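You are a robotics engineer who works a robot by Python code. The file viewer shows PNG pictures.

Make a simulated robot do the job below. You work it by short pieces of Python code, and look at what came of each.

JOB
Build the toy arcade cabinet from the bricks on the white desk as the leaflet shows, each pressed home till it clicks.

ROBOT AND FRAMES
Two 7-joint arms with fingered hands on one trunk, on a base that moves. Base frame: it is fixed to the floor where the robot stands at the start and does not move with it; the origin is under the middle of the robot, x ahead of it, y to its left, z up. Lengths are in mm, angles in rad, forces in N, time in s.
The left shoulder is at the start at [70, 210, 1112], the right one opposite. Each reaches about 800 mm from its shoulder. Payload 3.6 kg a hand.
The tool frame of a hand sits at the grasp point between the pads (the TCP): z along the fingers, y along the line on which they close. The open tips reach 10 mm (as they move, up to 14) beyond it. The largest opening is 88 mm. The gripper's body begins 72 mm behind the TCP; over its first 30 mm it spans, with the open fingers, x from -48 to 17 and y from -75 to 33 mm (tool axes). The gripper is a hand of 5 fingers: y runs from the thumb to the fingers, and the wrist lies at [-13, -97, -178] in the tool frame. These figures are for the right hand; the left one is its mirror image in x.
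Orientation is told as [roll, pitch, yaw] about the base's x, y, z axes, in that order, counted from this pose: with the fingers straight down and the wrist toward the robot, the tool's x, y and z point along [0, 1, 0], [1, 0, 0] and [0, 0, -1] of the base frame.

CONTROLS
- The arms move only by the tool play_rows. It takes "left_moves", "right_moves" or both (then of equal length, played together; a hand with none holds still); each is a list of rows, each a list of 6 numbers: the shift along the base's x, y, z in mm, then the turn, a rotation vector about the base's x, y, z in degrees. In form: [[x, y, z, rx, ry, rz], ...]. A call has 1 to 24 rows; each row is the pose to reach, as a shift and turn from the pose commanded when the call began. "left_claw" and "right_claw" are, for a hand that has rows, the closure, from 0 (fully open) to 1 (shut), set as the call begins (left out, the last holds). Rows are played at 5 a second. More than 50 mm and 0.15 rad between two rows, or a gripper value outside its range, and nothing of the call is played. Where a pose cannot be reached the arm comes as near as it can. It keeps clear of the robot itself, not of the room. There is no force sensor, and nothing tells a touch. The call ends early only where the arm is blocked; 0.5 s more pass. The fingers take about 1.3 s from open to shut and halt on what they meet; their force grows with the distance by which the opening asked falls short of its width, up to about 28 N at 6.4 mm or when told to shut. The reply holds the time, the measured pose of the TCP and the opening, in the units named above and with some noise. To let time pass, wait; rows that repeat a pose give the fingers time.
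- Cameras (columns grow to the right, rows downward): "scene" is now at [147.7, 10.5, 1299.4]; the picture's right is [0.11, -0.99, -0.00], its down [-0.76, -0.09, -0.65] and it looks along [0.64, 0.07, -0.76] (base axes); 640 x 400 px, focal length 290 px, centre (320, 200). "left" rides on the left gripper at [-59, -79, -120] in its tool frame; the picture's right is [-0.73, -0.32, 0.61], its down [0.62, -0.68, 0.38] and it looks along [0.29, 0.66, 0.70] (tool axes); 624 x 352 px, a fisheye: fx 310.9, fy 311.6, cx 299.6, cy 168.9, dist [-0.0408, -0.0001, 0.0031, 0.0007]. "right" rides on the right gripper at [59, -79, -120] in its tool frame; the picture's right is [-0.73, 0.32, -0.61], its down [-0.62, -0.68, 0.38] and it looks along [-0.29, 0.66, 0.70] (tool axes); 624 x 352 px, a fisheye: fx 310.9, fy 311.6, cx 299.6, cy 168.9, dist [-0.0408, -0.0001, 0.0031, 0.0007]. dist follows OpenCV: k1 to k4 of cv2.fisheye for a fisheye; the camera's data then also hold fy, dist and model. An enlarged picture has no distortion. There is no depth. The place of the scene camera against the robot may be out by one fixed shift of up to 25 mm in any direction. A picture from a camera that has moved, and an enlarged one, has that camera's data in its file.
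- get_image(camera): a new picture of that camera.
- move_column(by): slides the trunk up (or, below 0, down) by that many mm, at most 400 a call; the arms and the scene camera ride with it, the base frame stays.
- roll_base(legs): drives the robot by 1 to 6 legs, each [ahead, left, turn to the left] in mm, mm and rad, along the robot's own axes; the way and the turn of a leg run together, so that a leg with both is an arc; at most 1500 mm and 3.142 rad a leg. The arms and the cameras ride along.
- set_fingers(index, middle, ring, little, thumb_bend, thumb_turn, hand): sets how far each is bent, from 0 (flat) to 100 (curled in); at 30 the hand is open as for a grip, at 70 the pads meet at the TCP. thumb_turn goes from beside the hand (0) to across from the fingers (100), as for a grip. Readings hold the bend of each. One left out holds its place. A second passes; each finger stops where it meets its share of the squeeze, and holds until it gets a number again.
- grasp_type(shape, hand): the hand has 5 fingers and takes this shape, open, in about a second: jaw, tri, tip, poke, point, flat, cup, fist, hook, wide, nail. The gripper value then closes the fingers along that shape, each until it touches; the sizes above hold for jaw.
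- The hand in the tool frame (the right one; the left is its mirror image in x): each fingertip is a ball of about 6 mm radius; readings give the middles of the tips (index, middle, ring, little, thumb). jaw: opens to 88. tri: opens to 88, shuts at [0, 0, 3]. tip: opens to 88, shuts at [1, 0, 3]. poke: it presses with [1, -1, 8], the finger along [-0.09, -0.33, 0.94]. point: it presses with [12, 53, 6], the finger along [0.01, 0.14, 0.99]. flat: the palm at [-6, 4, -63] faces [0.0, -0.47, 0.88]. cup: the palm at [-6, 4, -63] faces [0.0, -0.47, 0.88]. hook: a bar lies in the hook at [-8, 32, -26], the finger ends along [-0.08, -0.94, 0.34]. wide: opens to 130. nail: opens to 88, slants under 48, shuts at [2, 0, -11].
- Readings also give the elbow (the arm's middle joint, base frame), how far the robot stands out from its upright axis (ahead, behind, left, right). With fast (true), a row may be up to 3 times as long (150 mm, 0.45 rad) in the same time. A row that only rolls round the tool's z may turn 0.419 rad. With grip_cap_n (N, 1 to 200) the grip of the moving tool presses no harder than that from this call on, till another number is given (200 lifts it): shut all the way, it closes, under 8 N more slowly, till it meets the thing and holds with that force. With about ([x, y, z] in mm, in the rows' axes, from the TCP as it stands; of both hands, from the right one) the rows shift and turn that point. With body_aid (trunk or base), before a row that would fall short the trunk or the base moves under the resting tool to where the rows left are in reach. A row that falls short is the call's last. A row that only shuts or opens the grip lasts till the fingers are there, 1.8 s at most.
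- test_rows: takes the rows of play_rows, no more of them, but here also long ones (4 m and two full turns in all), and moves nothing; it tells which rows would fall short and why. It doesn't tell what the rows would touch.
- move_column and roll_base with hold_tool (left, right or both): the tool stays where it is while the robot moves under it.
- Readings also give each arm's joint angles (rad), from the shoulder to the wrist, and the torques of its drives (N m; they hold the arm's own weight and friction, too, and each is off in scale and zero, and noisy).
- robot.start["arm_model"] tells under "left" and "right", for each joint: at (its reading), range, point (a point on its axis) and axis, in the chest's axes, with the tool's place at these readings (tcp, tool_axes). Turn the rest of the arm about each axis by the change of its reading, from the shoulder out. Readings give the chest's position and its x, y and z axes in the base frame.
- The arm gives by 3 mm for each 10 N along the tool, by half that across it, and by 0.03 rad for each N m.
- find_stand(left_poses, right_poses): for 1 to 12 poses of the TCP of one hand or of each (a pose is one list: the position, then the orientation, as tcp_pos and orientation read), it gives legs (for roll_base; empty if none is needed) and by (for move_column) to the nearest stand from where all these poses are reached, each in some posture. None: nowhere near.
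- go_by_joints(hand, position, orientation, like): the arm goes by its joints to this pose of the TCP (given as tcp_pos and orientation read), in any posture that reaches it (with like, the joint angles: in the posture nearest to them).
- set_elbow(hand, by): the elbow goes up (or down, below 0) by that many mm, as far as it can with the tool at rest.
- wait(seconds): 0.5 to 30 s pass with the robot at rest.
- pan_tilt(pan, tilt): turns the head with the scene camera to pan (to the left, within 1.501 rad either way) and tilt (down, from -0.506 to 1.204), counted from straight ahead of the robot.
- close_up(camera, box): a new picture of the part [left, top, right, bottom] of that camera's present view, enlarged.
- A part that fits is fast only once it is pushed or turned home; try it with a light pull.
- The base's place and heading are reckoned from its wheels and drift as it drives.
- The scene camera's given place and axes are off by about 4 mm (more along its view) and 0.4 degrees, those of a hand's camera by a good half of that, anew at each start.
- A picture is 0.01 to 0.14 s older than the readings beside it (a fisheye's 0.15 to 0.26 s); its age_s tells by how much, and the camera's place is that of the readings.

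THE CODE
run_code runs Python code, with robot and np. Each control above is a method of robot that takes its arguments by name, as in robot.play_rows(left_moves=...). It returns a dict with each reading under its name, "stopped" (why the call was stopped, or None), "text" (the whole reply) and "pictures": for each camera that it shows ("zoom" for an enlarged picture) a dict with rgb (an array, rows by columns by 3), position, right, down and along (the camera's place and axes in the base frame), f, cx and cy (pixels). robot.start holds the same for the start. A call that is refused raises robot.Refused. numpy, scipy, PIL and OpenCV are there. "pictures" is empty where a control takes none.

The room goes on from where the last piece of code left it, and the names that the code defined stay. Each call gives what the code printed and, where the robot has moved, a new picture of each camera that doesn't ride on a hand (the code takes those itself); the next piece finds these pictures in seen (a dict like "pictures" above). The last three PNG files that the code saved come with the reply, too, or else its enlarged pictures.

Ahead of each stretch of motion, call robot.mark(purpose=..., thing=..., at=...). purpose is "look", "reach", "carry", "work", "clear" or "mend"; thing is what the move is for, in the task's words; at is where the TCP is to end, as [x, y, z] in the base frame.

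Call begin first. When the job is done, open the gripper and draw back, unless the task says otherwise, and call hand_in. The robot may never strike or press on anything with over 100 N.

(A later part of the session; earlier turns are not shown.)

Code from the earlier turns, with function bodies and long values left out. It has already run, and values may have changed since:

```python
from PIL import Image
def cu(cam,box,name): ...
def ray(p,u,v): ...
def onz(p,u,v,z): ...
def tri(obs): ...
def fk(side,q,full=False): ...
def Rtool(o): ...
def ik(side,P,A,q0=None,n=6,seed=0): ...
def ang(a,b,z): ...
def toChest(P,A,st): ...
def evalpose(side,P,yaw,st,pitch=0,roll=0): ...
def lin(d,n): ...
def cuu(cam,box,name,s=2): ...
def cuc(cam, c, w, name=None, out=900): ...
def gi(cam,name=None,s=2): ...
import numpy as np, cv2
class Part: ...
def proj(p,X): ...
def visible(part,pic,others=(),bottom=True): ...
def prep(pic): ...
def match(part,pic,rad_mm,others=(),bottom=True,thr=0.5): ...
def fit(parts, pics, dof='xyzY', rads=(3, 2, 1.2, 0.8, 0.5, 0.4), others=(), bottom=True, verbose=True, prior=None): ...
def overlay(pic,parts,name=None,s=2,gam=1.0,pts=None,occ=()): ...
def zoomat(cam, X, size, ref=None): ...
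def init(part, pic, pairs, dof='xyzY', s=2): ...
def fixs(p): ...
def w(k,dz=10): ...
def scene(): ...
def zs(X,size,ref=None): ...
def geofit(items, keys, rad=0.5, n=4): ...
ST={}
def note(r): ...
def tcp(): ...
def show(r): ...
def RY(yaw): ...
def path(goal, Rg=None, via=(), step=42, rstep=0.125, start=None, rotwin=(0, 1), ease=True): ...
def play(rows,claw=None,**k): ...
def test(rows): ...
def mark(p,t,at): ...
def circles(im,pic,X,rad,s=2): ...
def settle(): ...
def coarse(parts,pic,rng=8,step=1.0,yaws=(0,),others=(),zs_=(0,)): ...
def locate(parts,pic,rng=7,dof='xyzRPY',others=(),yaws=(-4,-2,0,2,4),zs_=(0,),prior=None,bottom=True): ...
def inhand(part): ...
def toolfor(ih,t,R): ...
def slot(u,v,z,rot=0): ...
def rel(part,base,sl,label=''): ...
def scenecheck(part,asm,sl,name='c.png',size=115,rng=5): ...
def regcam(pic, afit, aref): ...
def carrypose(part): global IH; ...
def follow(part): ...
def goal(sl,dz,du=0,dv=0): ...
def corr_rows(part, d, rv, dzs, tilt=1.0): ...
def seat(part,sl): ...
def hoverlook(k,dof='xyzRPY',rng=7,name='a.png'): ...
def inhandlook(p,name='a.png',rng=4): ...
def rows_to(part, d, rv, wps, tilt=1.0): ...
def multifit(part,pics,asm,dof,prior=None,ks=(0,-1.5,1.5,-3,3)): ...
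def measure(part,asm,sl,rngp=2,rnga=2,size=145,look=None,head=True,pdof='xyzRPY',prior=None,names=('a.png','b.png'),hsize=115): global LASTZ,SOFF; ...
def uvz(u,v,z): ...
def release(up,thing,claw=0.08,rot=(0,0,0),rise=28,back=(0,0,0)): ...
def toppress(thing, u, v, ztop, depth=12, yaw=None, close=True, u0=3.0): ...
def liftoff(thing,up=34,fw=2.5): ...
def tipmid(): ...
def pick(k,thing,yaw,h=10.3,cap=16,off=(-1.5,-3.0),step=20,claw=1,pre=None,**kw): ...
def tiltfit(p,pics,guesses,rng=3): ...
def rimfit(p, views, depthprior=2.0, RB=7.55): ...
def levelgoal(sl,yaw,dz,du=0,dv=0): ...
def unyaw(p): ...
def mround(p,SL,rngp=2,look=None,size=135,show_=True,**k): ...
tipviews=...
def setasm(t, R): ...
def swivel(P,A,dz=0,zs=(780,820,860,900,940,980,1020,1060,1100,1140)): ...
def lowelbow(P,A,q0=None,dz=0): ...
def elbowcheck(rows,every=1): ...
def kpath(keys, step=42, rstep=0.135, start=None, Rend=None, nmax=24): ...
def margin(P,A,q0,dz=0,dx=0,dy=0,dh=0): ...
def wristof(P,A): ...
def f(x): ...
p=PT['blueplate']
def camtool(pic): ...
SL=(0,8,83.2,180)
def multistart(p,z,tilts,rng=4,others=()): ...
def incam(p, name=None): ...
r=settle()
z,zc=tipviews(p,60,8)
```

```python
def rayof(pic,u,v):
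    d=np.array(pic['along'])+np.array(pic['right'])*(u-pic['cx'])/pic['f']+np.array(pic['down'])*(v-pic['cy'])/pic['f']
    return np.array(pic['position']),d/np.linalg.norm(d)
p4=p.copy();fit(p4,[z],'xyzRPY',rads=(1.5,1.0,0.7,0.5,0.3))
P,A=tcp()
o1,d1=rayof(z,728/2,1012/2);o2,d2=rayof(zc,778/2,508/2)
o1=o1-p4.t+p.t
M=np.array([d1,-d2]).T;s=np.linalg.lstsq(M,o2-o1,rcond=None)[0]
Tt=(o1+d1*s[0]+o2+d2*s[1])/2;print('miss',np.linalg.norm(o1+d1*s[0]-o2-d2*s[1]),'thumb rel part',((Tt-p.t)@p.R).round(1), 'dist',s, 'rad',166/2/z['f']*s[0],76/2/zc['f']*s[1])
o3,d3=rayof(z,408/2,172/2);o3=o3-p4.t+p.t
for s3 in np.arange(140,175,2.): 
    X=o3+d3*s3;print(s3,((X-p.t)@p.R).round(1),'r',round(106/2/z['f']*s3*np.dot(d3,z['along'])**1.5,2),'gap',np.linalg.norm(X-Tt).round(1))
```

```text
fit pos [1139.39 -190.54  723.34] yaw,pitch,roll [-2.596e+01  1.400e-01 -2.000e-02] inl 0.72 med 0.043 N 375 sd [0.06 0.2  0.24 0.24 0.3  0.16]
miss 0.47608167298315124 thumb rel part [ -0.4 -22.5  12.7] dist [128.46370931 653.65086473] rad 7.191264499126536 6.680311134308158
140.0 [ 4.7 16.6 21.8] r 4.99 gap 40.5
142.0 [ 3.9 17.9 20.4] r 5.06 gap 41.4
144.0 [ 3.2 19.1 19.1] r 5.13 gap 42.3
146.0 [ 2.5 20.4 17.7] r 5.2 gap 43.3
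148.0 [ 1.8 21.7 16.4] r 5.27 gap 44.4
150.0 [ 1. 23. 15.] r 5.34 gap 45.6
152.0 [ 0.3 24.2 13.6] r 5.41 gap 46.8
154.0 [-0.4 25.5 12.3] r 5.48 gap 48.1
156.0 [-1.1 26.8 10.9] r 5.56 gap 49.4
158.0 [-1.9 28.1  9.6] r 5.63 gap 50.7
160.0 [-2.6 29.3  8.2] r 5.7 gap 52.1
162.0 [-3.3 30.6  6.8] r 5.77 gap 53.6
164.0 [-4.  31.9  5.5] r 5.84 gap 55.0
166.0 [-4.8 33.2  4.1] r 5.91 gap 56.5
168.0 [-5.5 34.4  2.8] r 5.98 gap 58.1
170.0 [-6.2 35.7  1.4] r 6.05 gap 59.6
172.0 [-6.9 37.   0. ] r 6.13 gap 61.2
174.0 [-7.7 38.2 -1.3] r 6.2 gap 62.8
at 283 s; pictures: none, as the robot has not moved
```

```python
r=play([[0]*6],claw=1,grip_cap_n=10)
r=settle();show(r)
t=incam(p)
z,zc=tipviews(p,60,8)
```

```text
stop None tcp [1137.1, -181.7, 721.2] [-0.003, 0.005, 1.134] w 37.7 elbow [879.3, -111.8, 1045.0] chest z 926.9
  q [-0.99, 2.496, 0.515, 1.529, 1.511, -1.272, 2.15] tau [12.35, 3.68, 5.12, -2.32, 0.3, 0.25, -0.02]
  tips [[-1.3, 24.7, -10.4], [7.2, -3.3, -46.1], [20.0, -5.2, -52.4], [31.1, -6.2, -56.9], [0.5, -25.0, -12.3]]
stop None tcp [1137.1, -181.7, 721.3] [-0.003, 0.003, 1.134] w 37.3 elbow [879.3, -111.8, 1045.0] chest z 926.9
  q [-0.99, 2.496, 0.515, 1.529, 1.511, -1.272, 2.15] tau [12.04, 3.2, 5.3, -1.86, 0.38, 0.29, 0.03]
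  tips [[-1.3, 24.7, -10.4], [6.9, -2.3, -46.1], [20.7, -4.5, -51.6], [31.7, -4.9, -57.1], [0.5, -25.0, -12.3]]
in tool [-3.8 -5.2 -3.6] axis [-0.006 -0.001 -1.   ] x [-1.    -0.014  0.006] inl 0.74
fit pos [1135.6  -189.21  723.52] yaw,pitch,roll [-25.88   0.25  -0.14] inl 0.69 med 0.107 N 445 sd [0.06 0.05]
tips rel part [[  0.8  30.1 -13.1]
 [  2.6 -19.6 -15. ]]
at 284 s; pictures: scene, a.png, b.png
```

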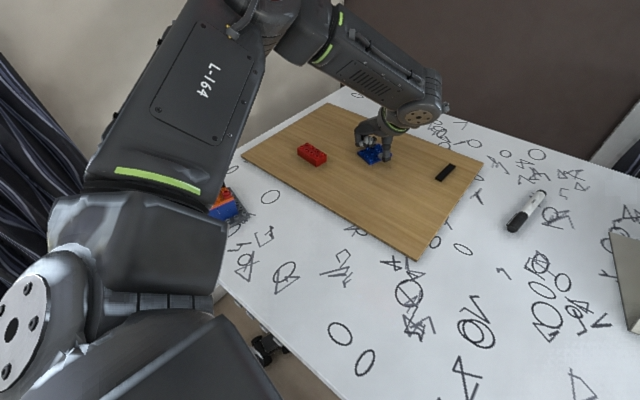

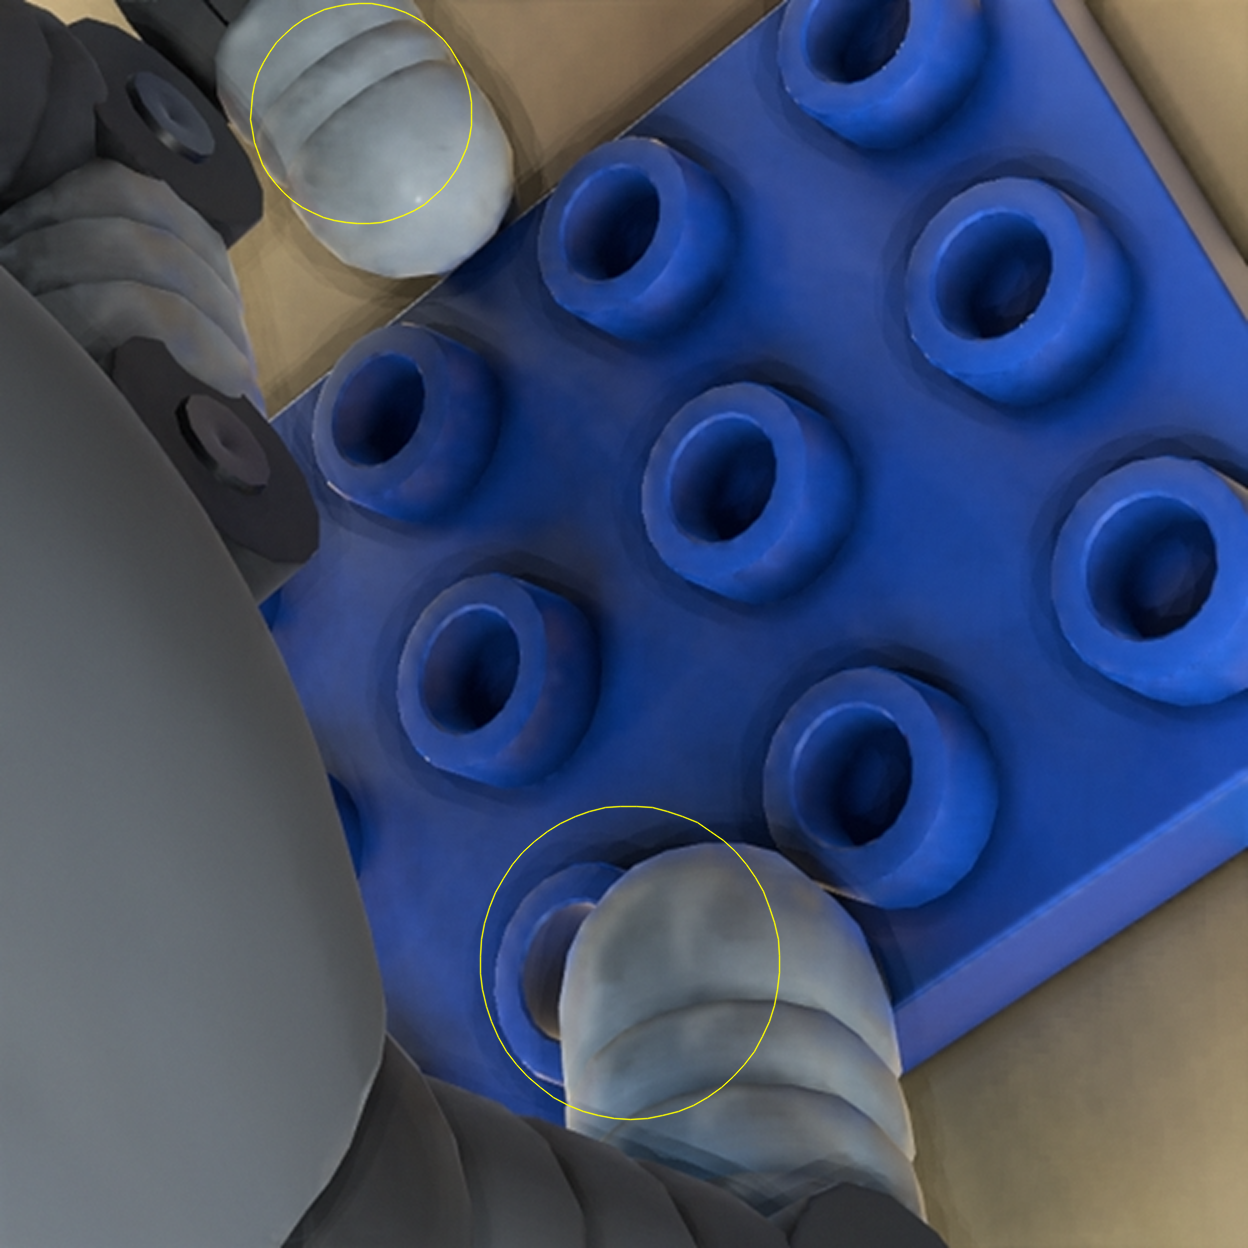

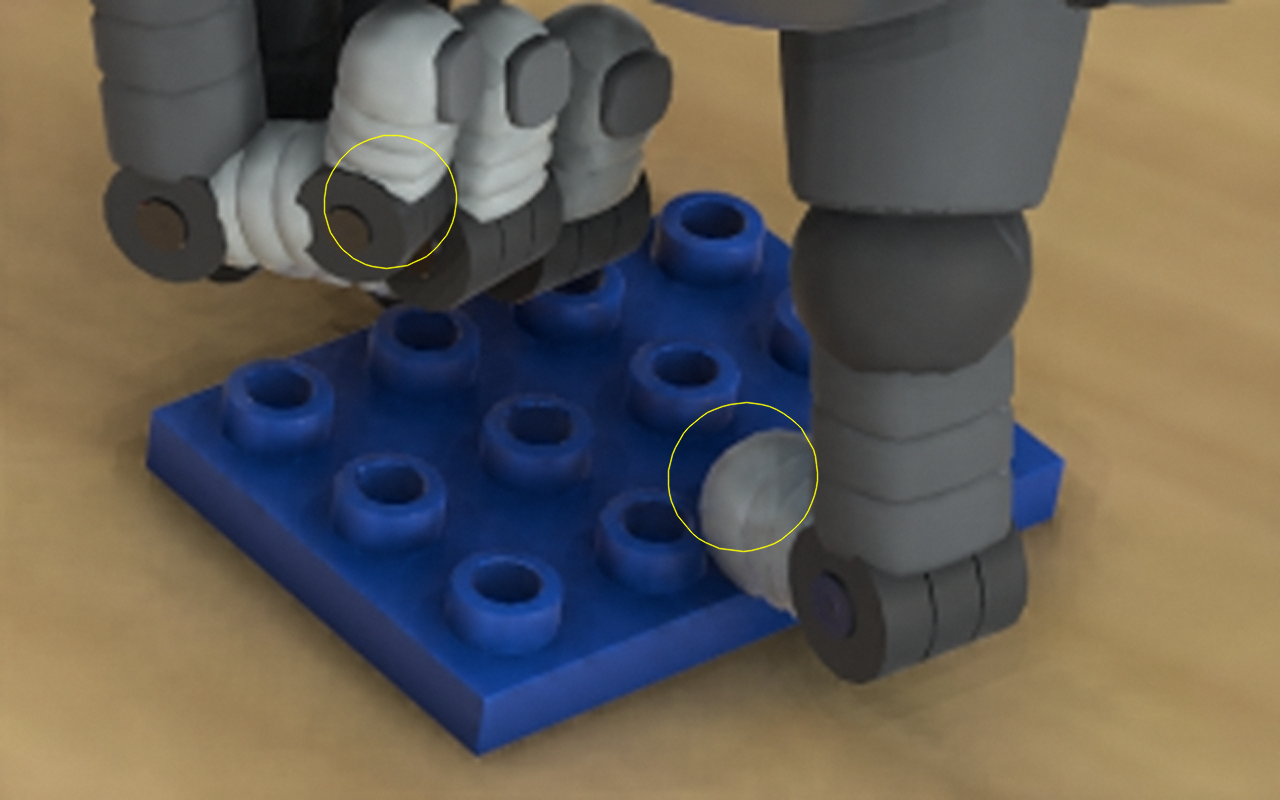

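```python
P0,A0=tcp()
mark('carry','blue 3x4 plate',P0+[0,0,18])
r=play([[0,0,z_,0,0,0] for z_ in (2,5,11,18)])
r=settle();show(r)
P1,A1=tcp()
pl=p.copy();p.t=p.t+(P1-P0)
H=gi('left');z=zoomat('left',p.t+[0,0,3],66,H)
multistart(p,z,[(0,0,0),list(A1[:,0]*5),list(-A1[:,0]*5)])
overlay(z,[p],'a.png',gam=0.7)
zc=zs(p.t+[0,0,0],75);Image.fromarray(cv2.resize(zc['rgb'],None,fx=2,fy=2,interpolation=cv2.INTER_CUBIC)).save('b.png')
t=incam(p)
```

```text
stop None tcp [1137.2, -182.8, 735.6] [0.001, 0.007, 1.135] w 18.7 elbow [874.2, -109.4, 1051.0] chest z 926.3
  q [-0.953, 2.489, 0.518, 1.538, 1.527, -1.297, 2.126] tau [14.89, 3.04, 5.15, -3.05, -0.43, -0.19, 0.07]
  tips [[-2.6, 12.3, -11.6], [6.6, -3.2, -45.4], [20.5, -4.7, -51.8], [31.7, -6.7, -56.4], [-2.2, -12.7, -12.7]]
stop None tcp [1137.2, -182.8, 735.6] [0.0, 0.005, 1.134] w 0.0 elbow [874.2, -109.4, 1051.0] chest z 926.3
  q [-0.953, 2.489, 0.518, 1.538, 1.527, -1.297, 2.126] tau [14.07, 3.4, 5.53, -3.49, -0.31, -0.1, 0.04]
  tips [[-4.1, 3.1, -9.8], [7.0, -3.0, -39.4], [21.5, -5.9, -47.3], [30.1, -6.3, -51.4], [-1.6, -8.2, -10.6]]
pos [1143.96 -191.64  732.03] yaw,pitch,roll [-27.81  -5.21  -0.05] inl 0.57 med 0.115
in tool [-7.5 -3.5  7.5] axis [ 0.073 -0.022 -0.997] x [-0.996 -0.047 -0.072] inl 0.50
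at 286 s; pictures: scene, a.png, b.png
```

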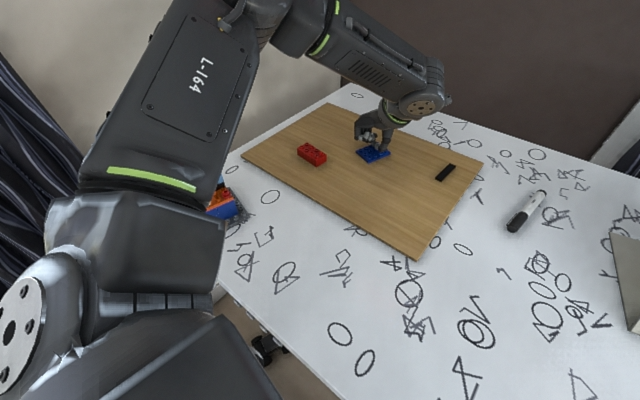

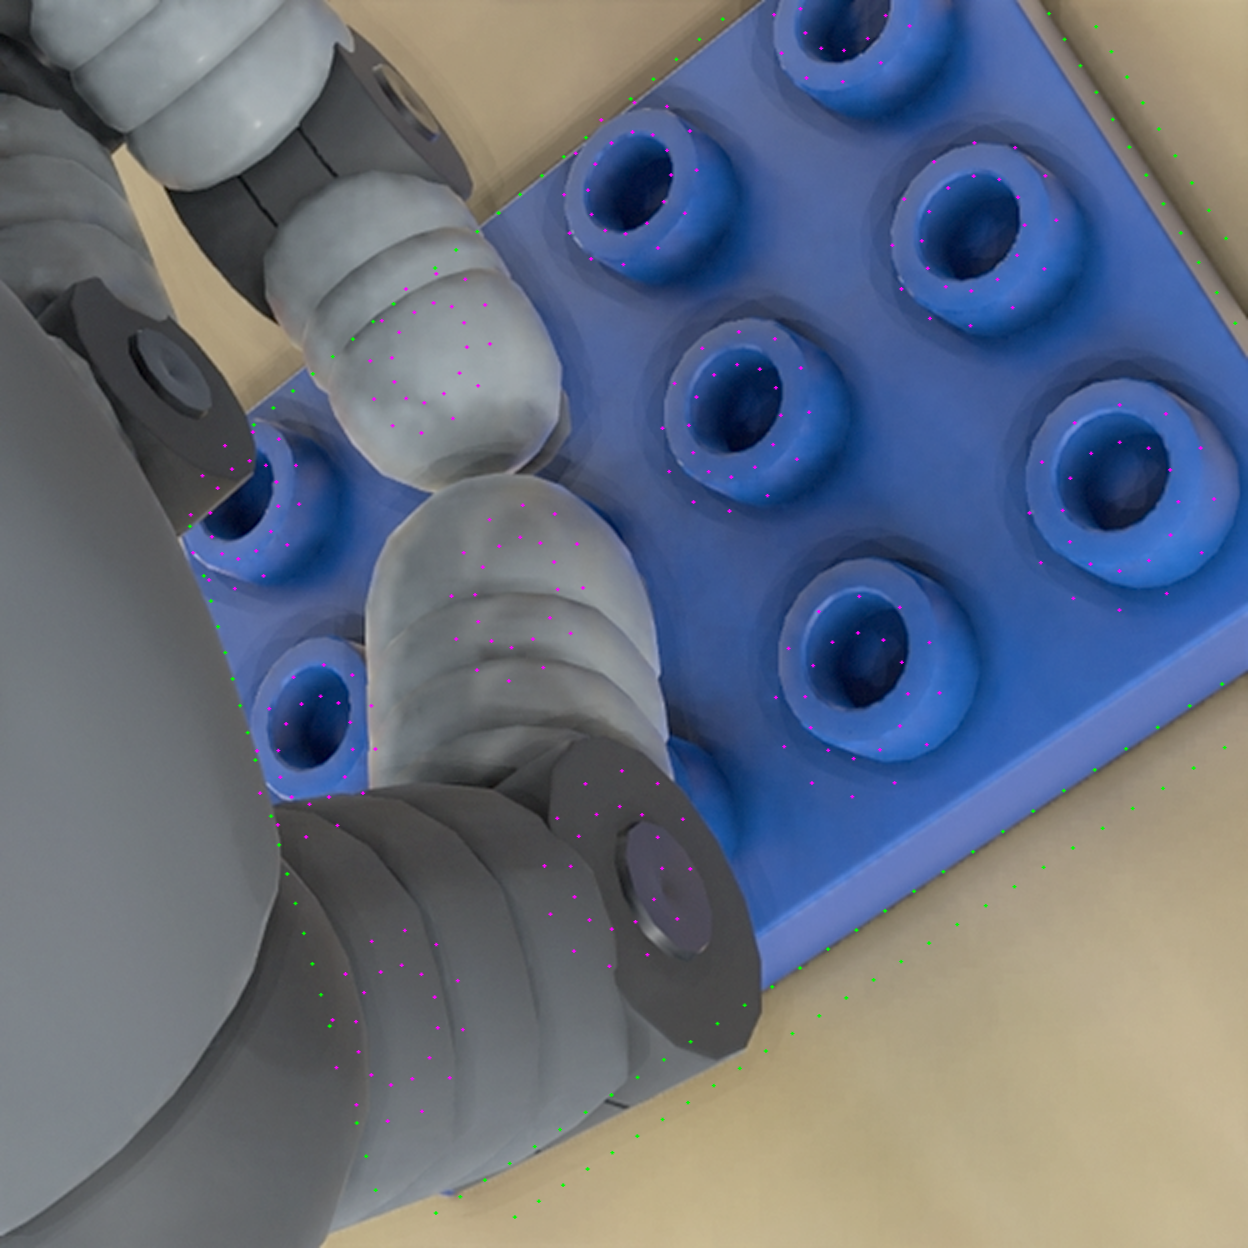

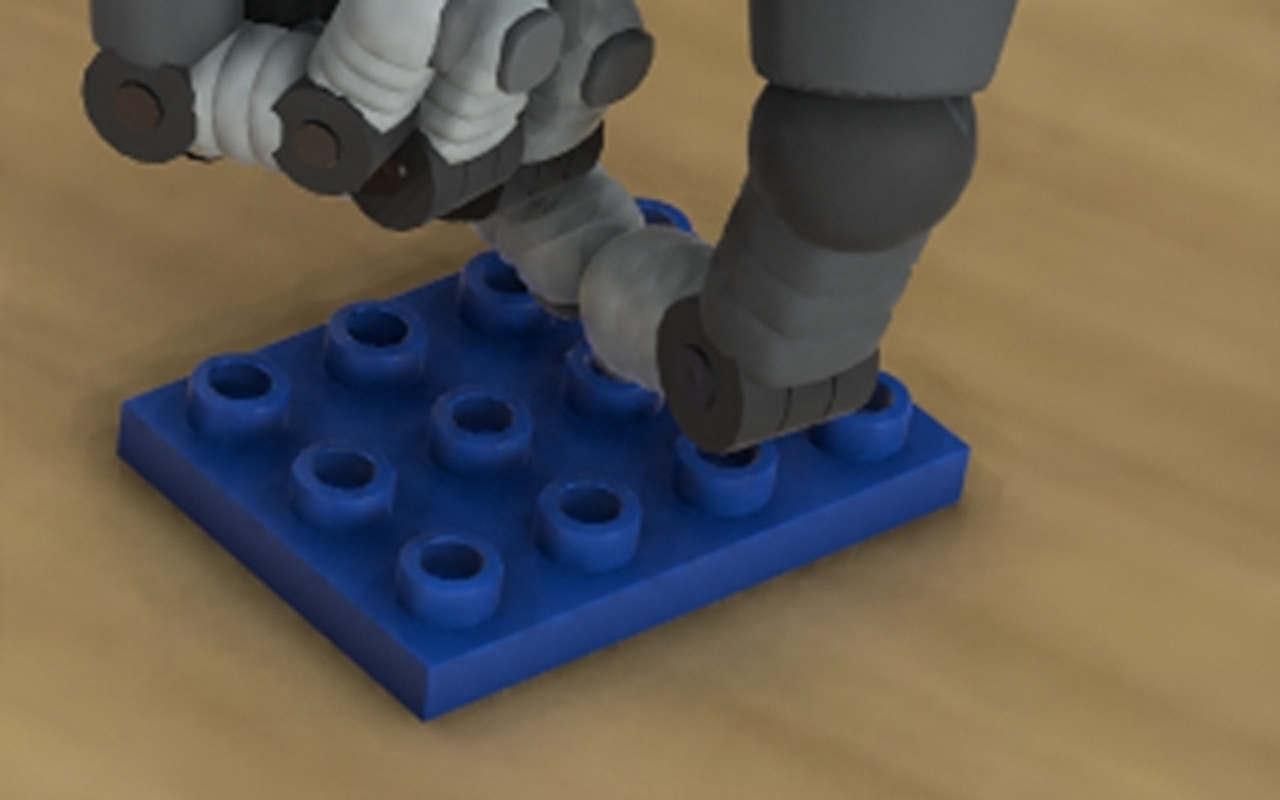

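```python
p.t,p.R=pl.t.copy(),pl.R.copy()
H=gi('left');z=zoomat('left',p.t+[0,0,3],75,H)
locate(p,z,rng=8,dof='xyzY');overlay(z,[p],'a.png',gam=0.7);print(p)
import linecache
fn=pick.__code__.co_filename;print(fn, incam.__code__.co_filename)
ks=[k for k in linecache.cache if k[:4]==fn[:4]];print(len(ks),ks[:5])
```

```text
fit pos [1143.36 -185.37  725.4 ] yaw,pitch,roll [-25.97   0.25  -0.14] inl 0.73 med 0.053 N 425 sd [0.04 0.12 0.18 0.1 ]
pos [1143.36 -185.37  725.4 ] yaw,pitch,roll [-25.97   0.25  -0.14]
code88 code149
159 ['code0', 'code1', 'code2', 'code3', 'code4']
at 286 s; pictures: a.png
```

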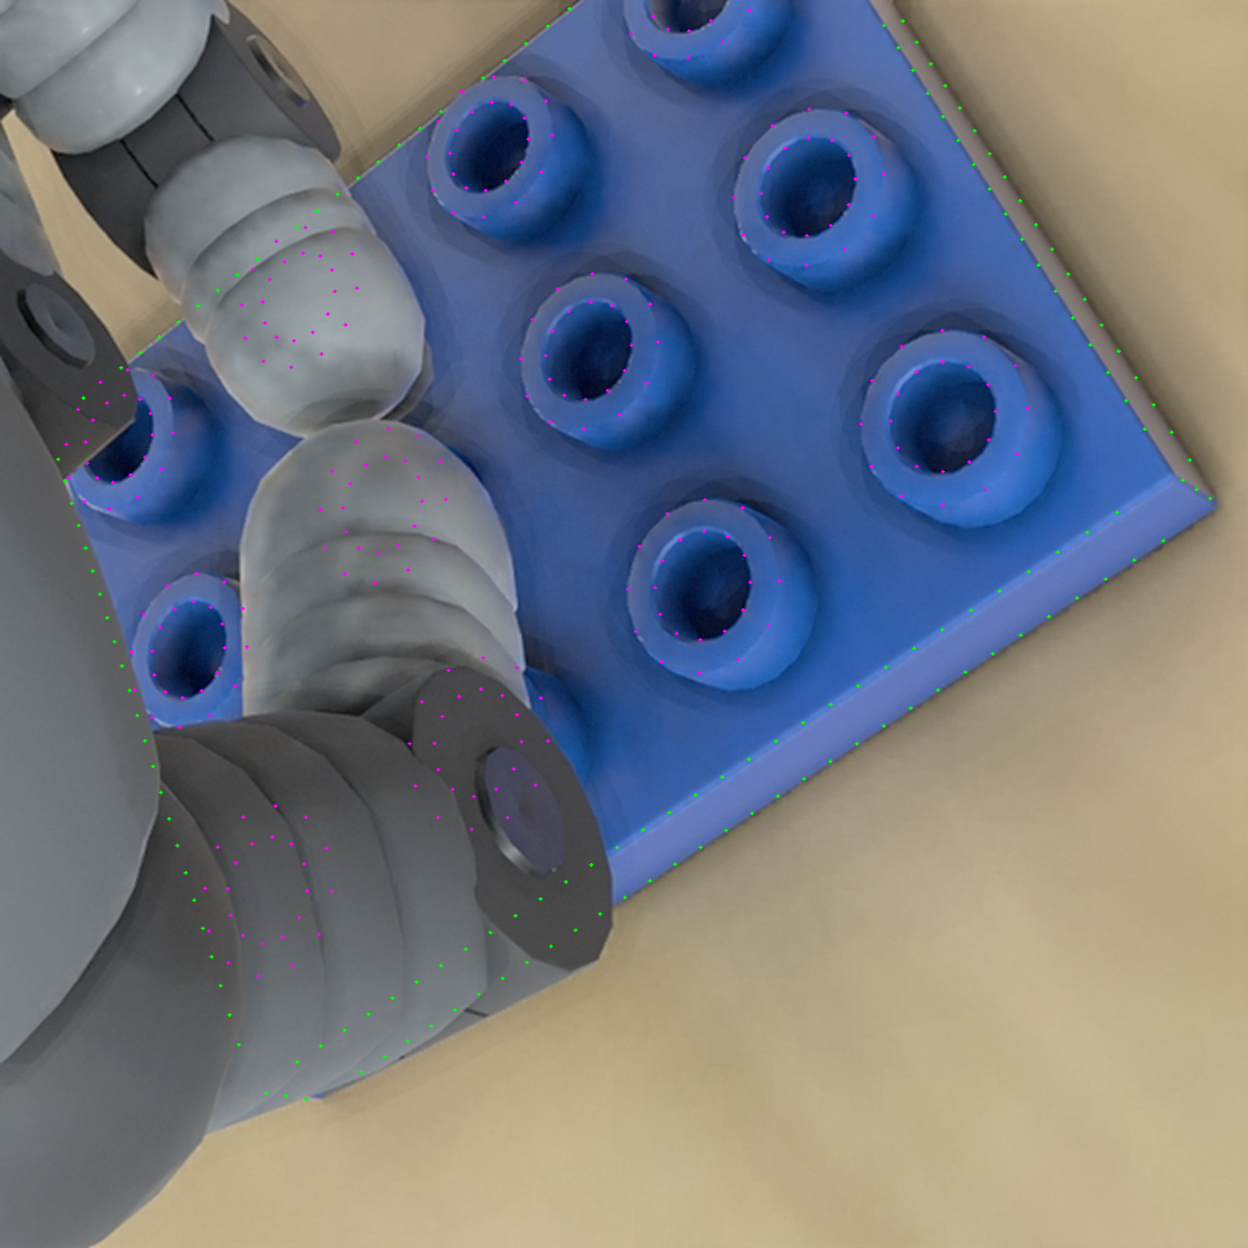

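```python
t=incam(p);P,A=tcp()
want=np.array([-3.3,-2.8,0.2])   # plate in the tool: tips 3 mm above its top
dv=A@(t-want);print(dv)
dyaw=(p.ypr[0]+90)-np.degrees(np.arctan2(A[1,1],A[0,1]));print(dyaw)
rows=[list(dv*[f,f,g_])+[0,0,dyaw*f] for f,g_ in ((0.3,0),(0.7,0),(1,0.1),(1,0.5),(1,0.85),(1,1))]
if test(rows+[list(dv+[0,0,-4])+[0,0,dyaw]]):
    mark('mend','blue 3x4 plate',P+dv-[0,0,3])
    r=play(rows,claw=0.575);r=settle();show(r)
    t=incam(p)
    print('tips rel plate',(np.array(ST['left_fingertips'])[[0,4]]+[-2.6,-2.75,-4.0]-t).round(1))
    z,zc=tipviews(p,70,8)
```

```text
in tool [-5.3  0.7 12.2] axis [-0.003 -0.004 -1.   ] x [-1.    -0.014  0.003] inl 0.76
[  3.3264223    2.29345209 -11.96779164]
-0.9432063862457767
every row is in reach
left fingertips at the last pose, as now bent (base frame): [[1145.0, -180.0, 730.0], [1132.0, -180.0, 760.0], [1118.0, -177.0, 767.0], [1110.0, -173.0, 772.0], [1138.0, -189.0, 731.0]]
stop None tcp [1140.6, -180.8, 723.0] [0.004, 0.005, 1.118] w 36.9 elbow [879.0, -112.1, 1048.0] chest z 926.3
  q [-0.981, 2.491, 0.513, 1.527, 1.51, -1.269, 2.124] tau [14.1, 3.24, 5.47, -3.16, -0.34, -0.05, 0.02]
  tips [[-1.4, 23.9, -10.2], [7.2, -3.3, -39.0], [21.5, -5.9, -47.3], [30.1, -6.3, -51.4], [-1.6, -24.8, -11.7]]
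stop None tcp [1140.8, -180.5, 723.1] [0.004, 0.005, 1.118] w 36.9 elbow [879.0, -112.1, 1048.0] chest z 926.3
  q [-0.981, 2.489, 0.513, 1.525, 1.51, -1.269, 2.122] tau [15.15, 3.19, 5.2, -3.51, -0.39, -0.14, 0.04]
  tips [[-1.4, 23.9, -10.2], [7.2, -3.3, -39.0], [21.5, -5.9, -47.3], [30.1, -6.3, -51.4], [-1.6, -24.8, -11.7]]
in tool [-3.5 -2.8 -0.2] axis [-0.002 -0.002 -1.   ] x [-1.     0.003  0.002] inl 0.72
tips rel plate [[ -0.5  24.  -14. ]
 [ -0.7 -24.7 -15.5]]
fit pos [1136.76 -185.19  725.16] yaw,pitch,roll [-25.92   0.31  -0.23] inl 0.67 med 0.106 N 446 sd [0.06 0.05]
tips rel part [[ -0.7  26.9 -13. ]
 [ -0.9 -21.8 -14.5]]
at 288 s; pictures: scene, a.png, b.png
```

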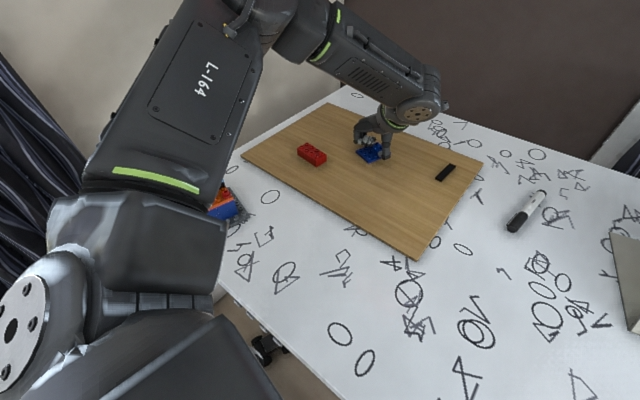

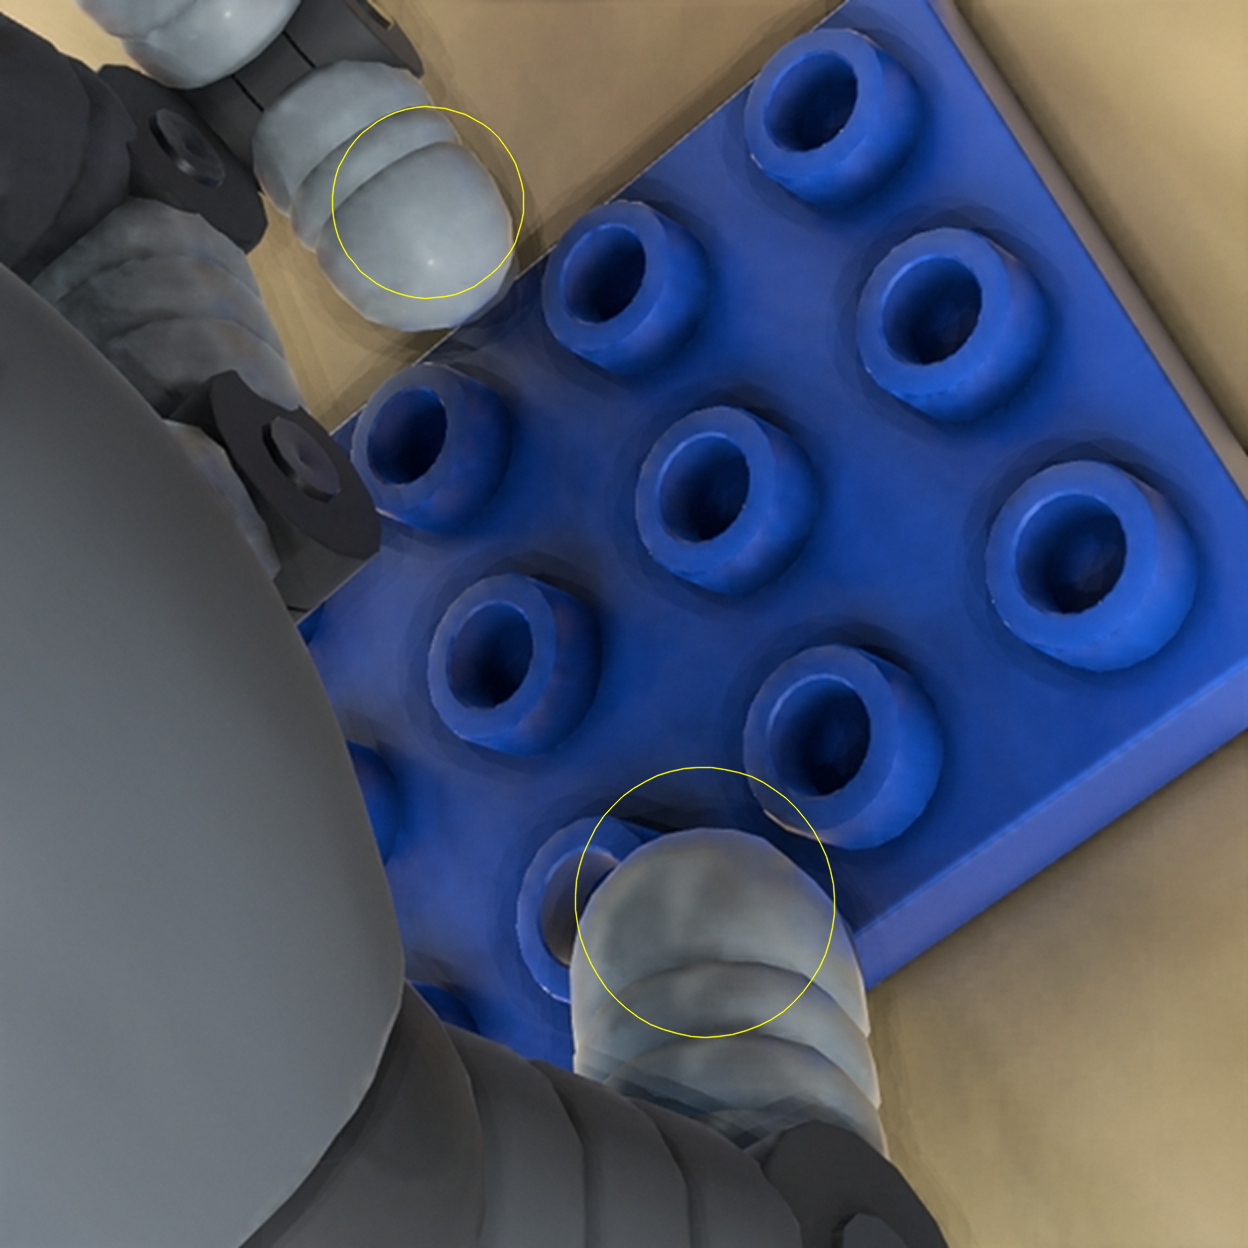

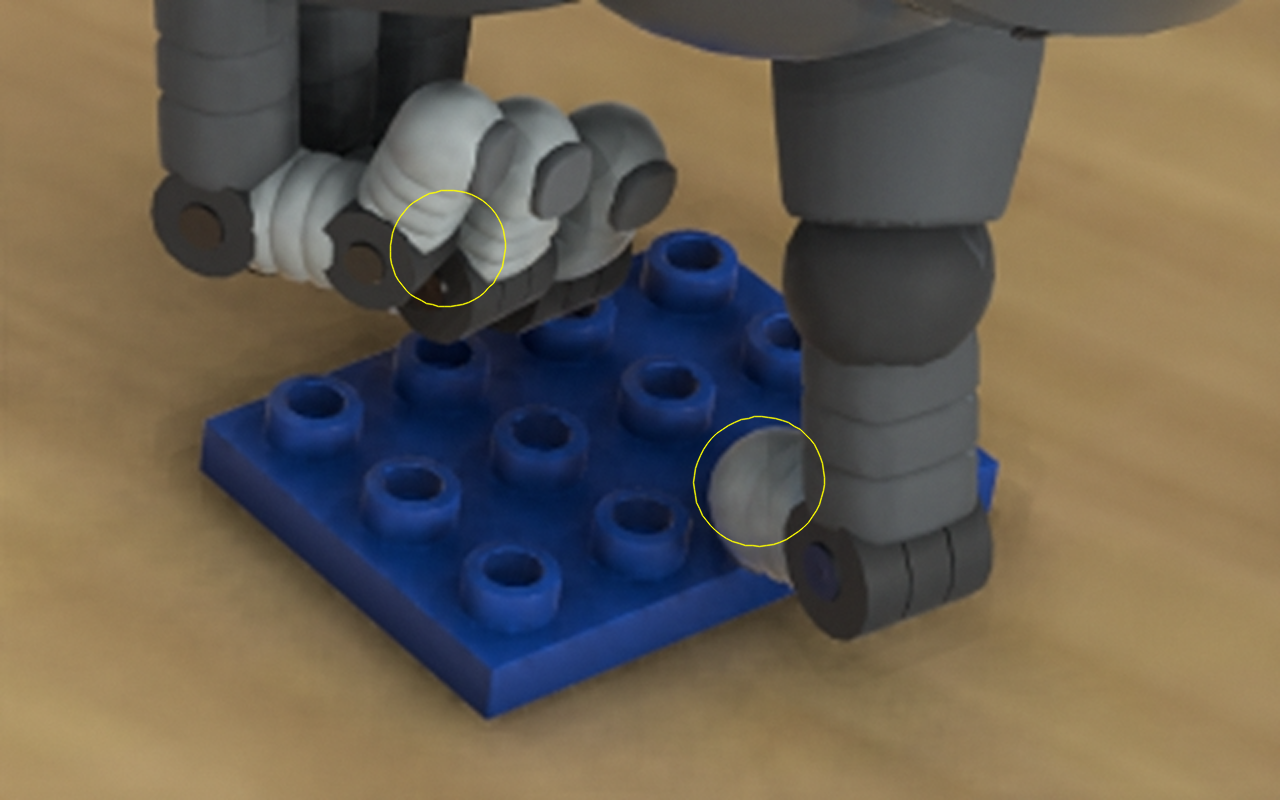

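```python
P,A=tcp()
ax=np.cross(A[:,1],[0,0,1]);ax/=np.linalg.norm(ax)   # turning about this lifts the +y side
dv=A@[0.5,0.5,0]+[0,0,-2.7]
rows=[list(dv*f)+list(ax*1.2*f) for f in (0.6,1)]
mark('mend','blue 3x4 plate',P+dv)
r=play(rows);t=incam(p);print('tips rel plate',(np.array(ST['left_fingertips'])[[0,4]]+[-2.6,-2.75,-4.0]-t).round(1))
r=play([[0]*6],claw=1,grip_cap_n=6);r=settle();show(r)
t=incam(p);print('tips rel plate',(np.array(ST['left_fingertips'])[[0,4]]+[-2.6,-2.75,-4.0]-t).round(1))
z,zc=tipviews(p,70,8)
```

```text
stop None tcp [1139.8, -179.9, 721.3] [-0.008, -0.014, 1.118] w 37.1 elbow [876.4, -112.7, 1044.6] chest z 926.3
  q [-0.983, 2.494, 0.506, 1.538, 1.489, -1.265, 2.15] tau [13.55, 3.16, 4.95, -3.41, -0.34, -0.08, 0.08]
  tips [[-1.4, 23.9, -10.2], [7.2, -3.3, -39.0], [21.5, -5.9, -47.3], [30.1, -6.3, -51.4], [-1.6, -24.8, -11.7]]
in tool [-3.7 -3.2 -2.3] axis [-0.012  0.017 -1.   ] x [-1.     0.003  0.012] inl 0.72
tips rel plate [[ -0.3  24.3 -11.9]
 [ -0.5 -24.4 -13.4]]
stop None tcp [1139.5, -180.8, 721.6] [-0.008, -0.014, 1.118] w 28.6 elbow [876.4, -112.7, 1044.6] chest z 926.4
  q [-0.983, 2.494, 0.506, 1.538, 1.489, -1.265, 2.149] tau [13.85, 3.3, 4.69, -2.96, -0.12, -0.1, -0.03]
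  tips [[-1.5, 19.6, -10.2], [7.2, -3.4, -44.6], [21.0, -6.0, -51.4], [29.7, -5.6, -56.8], [-1.3, -22.0, -11.6]]
stop None tcp [1139.2, -180.7, 721.5] [-0.008, -0.014, 1.118] w 28.6 elbow [876.4, -112.7, 1044.6] chest z 926.3
  q [-0.983, 2.494, 0.506, 1.538, 1.489, -1.265, 2.15] tau [13.32, 3.01, 4.67, -3.31, -0.24, 0.08, -0.02]
  tips [[-2.2, 20.6, -10.1], [6.8, -1.7, -46.6], [21.2, -4.0, -52.5], [30.3, -6.7, -57.5], [-1.3, -22.0, -11.6]]
in tool [-3.8 -3.4 -1.8] axis [-0.012  0.016 -1.   ] x [-1.     0.017  0.012] inl 0.71
tips rel plate [[ -1.   21.2 -12.3]
 [ -0.1 -21.4 -13.8]]
fit pos [1139.12 -184.4   723.03] yaw,pitch,roll [-25.11   0.25  -0.17] inl 0.61 med 0.134 N 445 sd [0.06 0.05]
tips rel part [[ -0.9  22.5 -13.5]
 [  0.  -20.1 -15. ]]
at 292 s; pictures: scene, a.png, b.png
```

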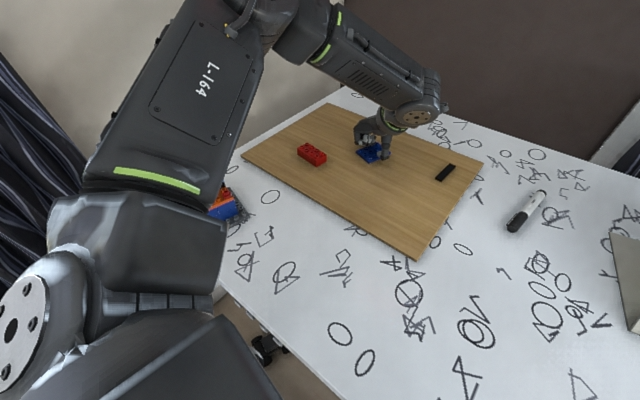

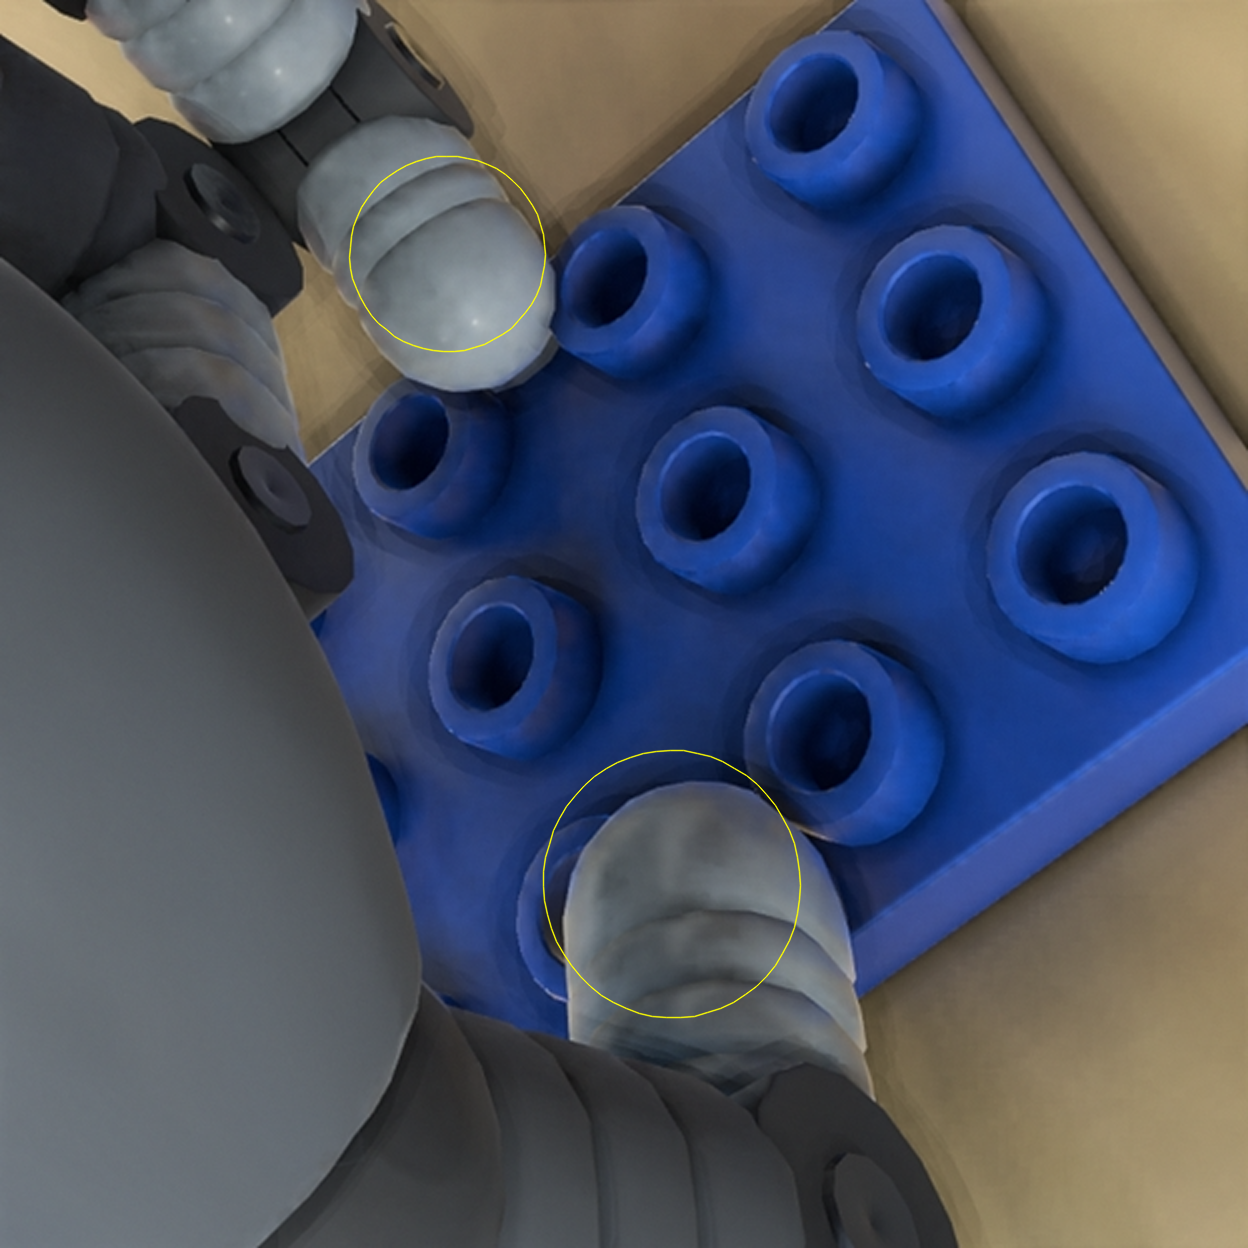

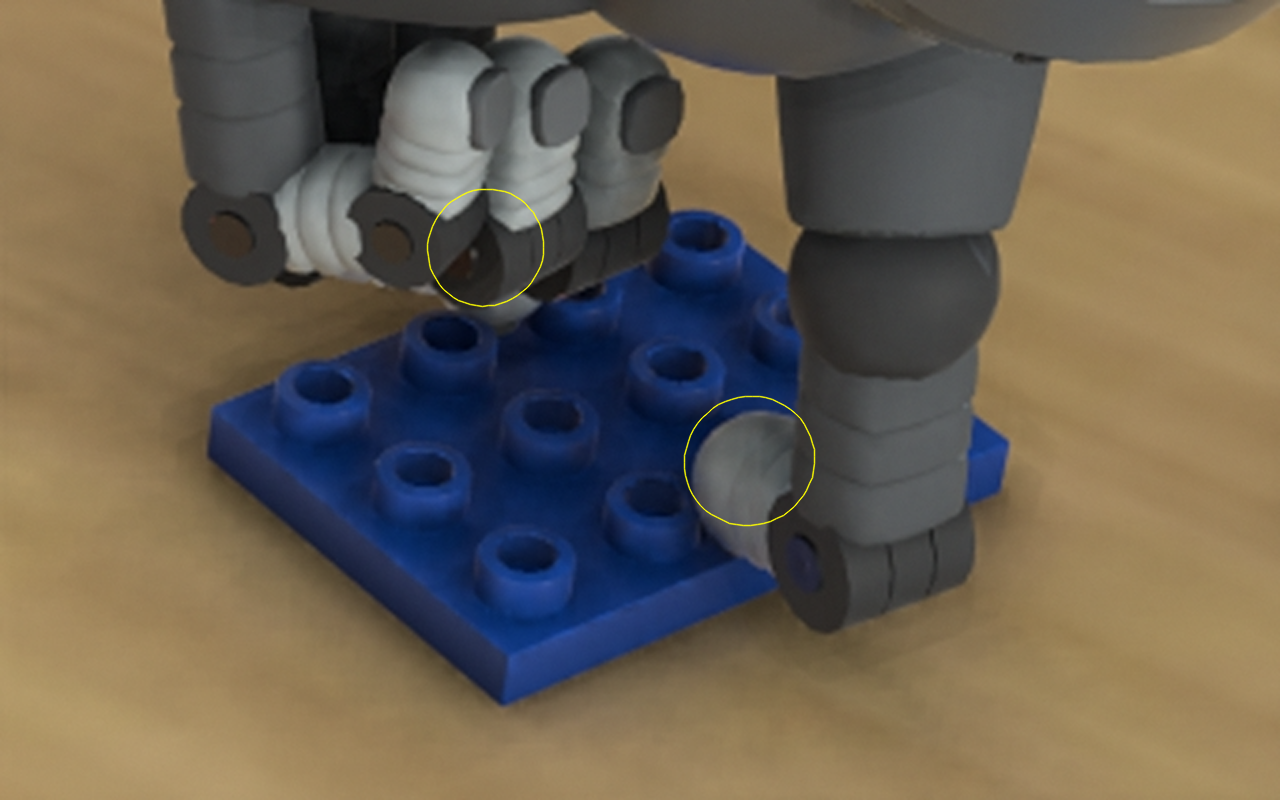

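```python
P0,A0=tcp();pl=p.copy()
mark('carry','blue 3x4 plate',P0+[0,0,14])
r=play([[0,0,z_,0,0,0] for z_ in (1,2.5,5,9,14)])
r=settle();show(r)
P1,A1=tcp()
p.t=p.t+(P1-P0)
if ST['left_width']>20:
    t=incam(p,'a.png')
zc=zs(p.t+[0,0,0],75);Image.fromarray(cv2.resize(zc['rgb'],None,fx=2,fy=2,interpolation=cv2.INTER_CUBIC)).save('b.png')
```

```text
stop None tcp [1140.9, -179.2, 733.8] [-0.005, -0.011, 1.12] w 27.9 elbow [874.2, -110.8, 1053.0] chest z 926.3
  q [-0.956, 2.491, 0.51, 1.538, 1.503, -1.285, 2.128] tau [14.67, 3.37, 5.1, -3.52, -0.36, -0.17, -0.05]
  tips [[-1.6, 18.6, -10.5], [7.2, -3.1, -46.6], [21.2, -5.0, -52.1], [29.7, -6.6, -56.5], [-1.3, -22.0, -11.6]]
stop None tcp [1141.0, -178.9, 734.1] [-0.006, -0.011, 1.119] w 27.9 elbow [874.2, -110.8, 1053.0] chest z 926.3
  q [-0.955, 2.491, 0.51, 1.539, 1.503, -1.285, 2.128] tau [14.41, 3.06, 5.57, -3.04, -0.38, -0.11, -0.04]
  tips [[-1.6, 18.6, -10.5], [7.2, -3.1, -46.6], [21.2, -5.0, -52.1], [29.7, -6.6, -56.5], [-1.3, -22.0, -11.6]]
in tool [-3.8 -3.3 -1.8] axis [-0.019  0.028 -0.999] x [-0.999  0.028  0.019] inl 0.72
at 294 s; pictures: scene, a.png, b.png
```

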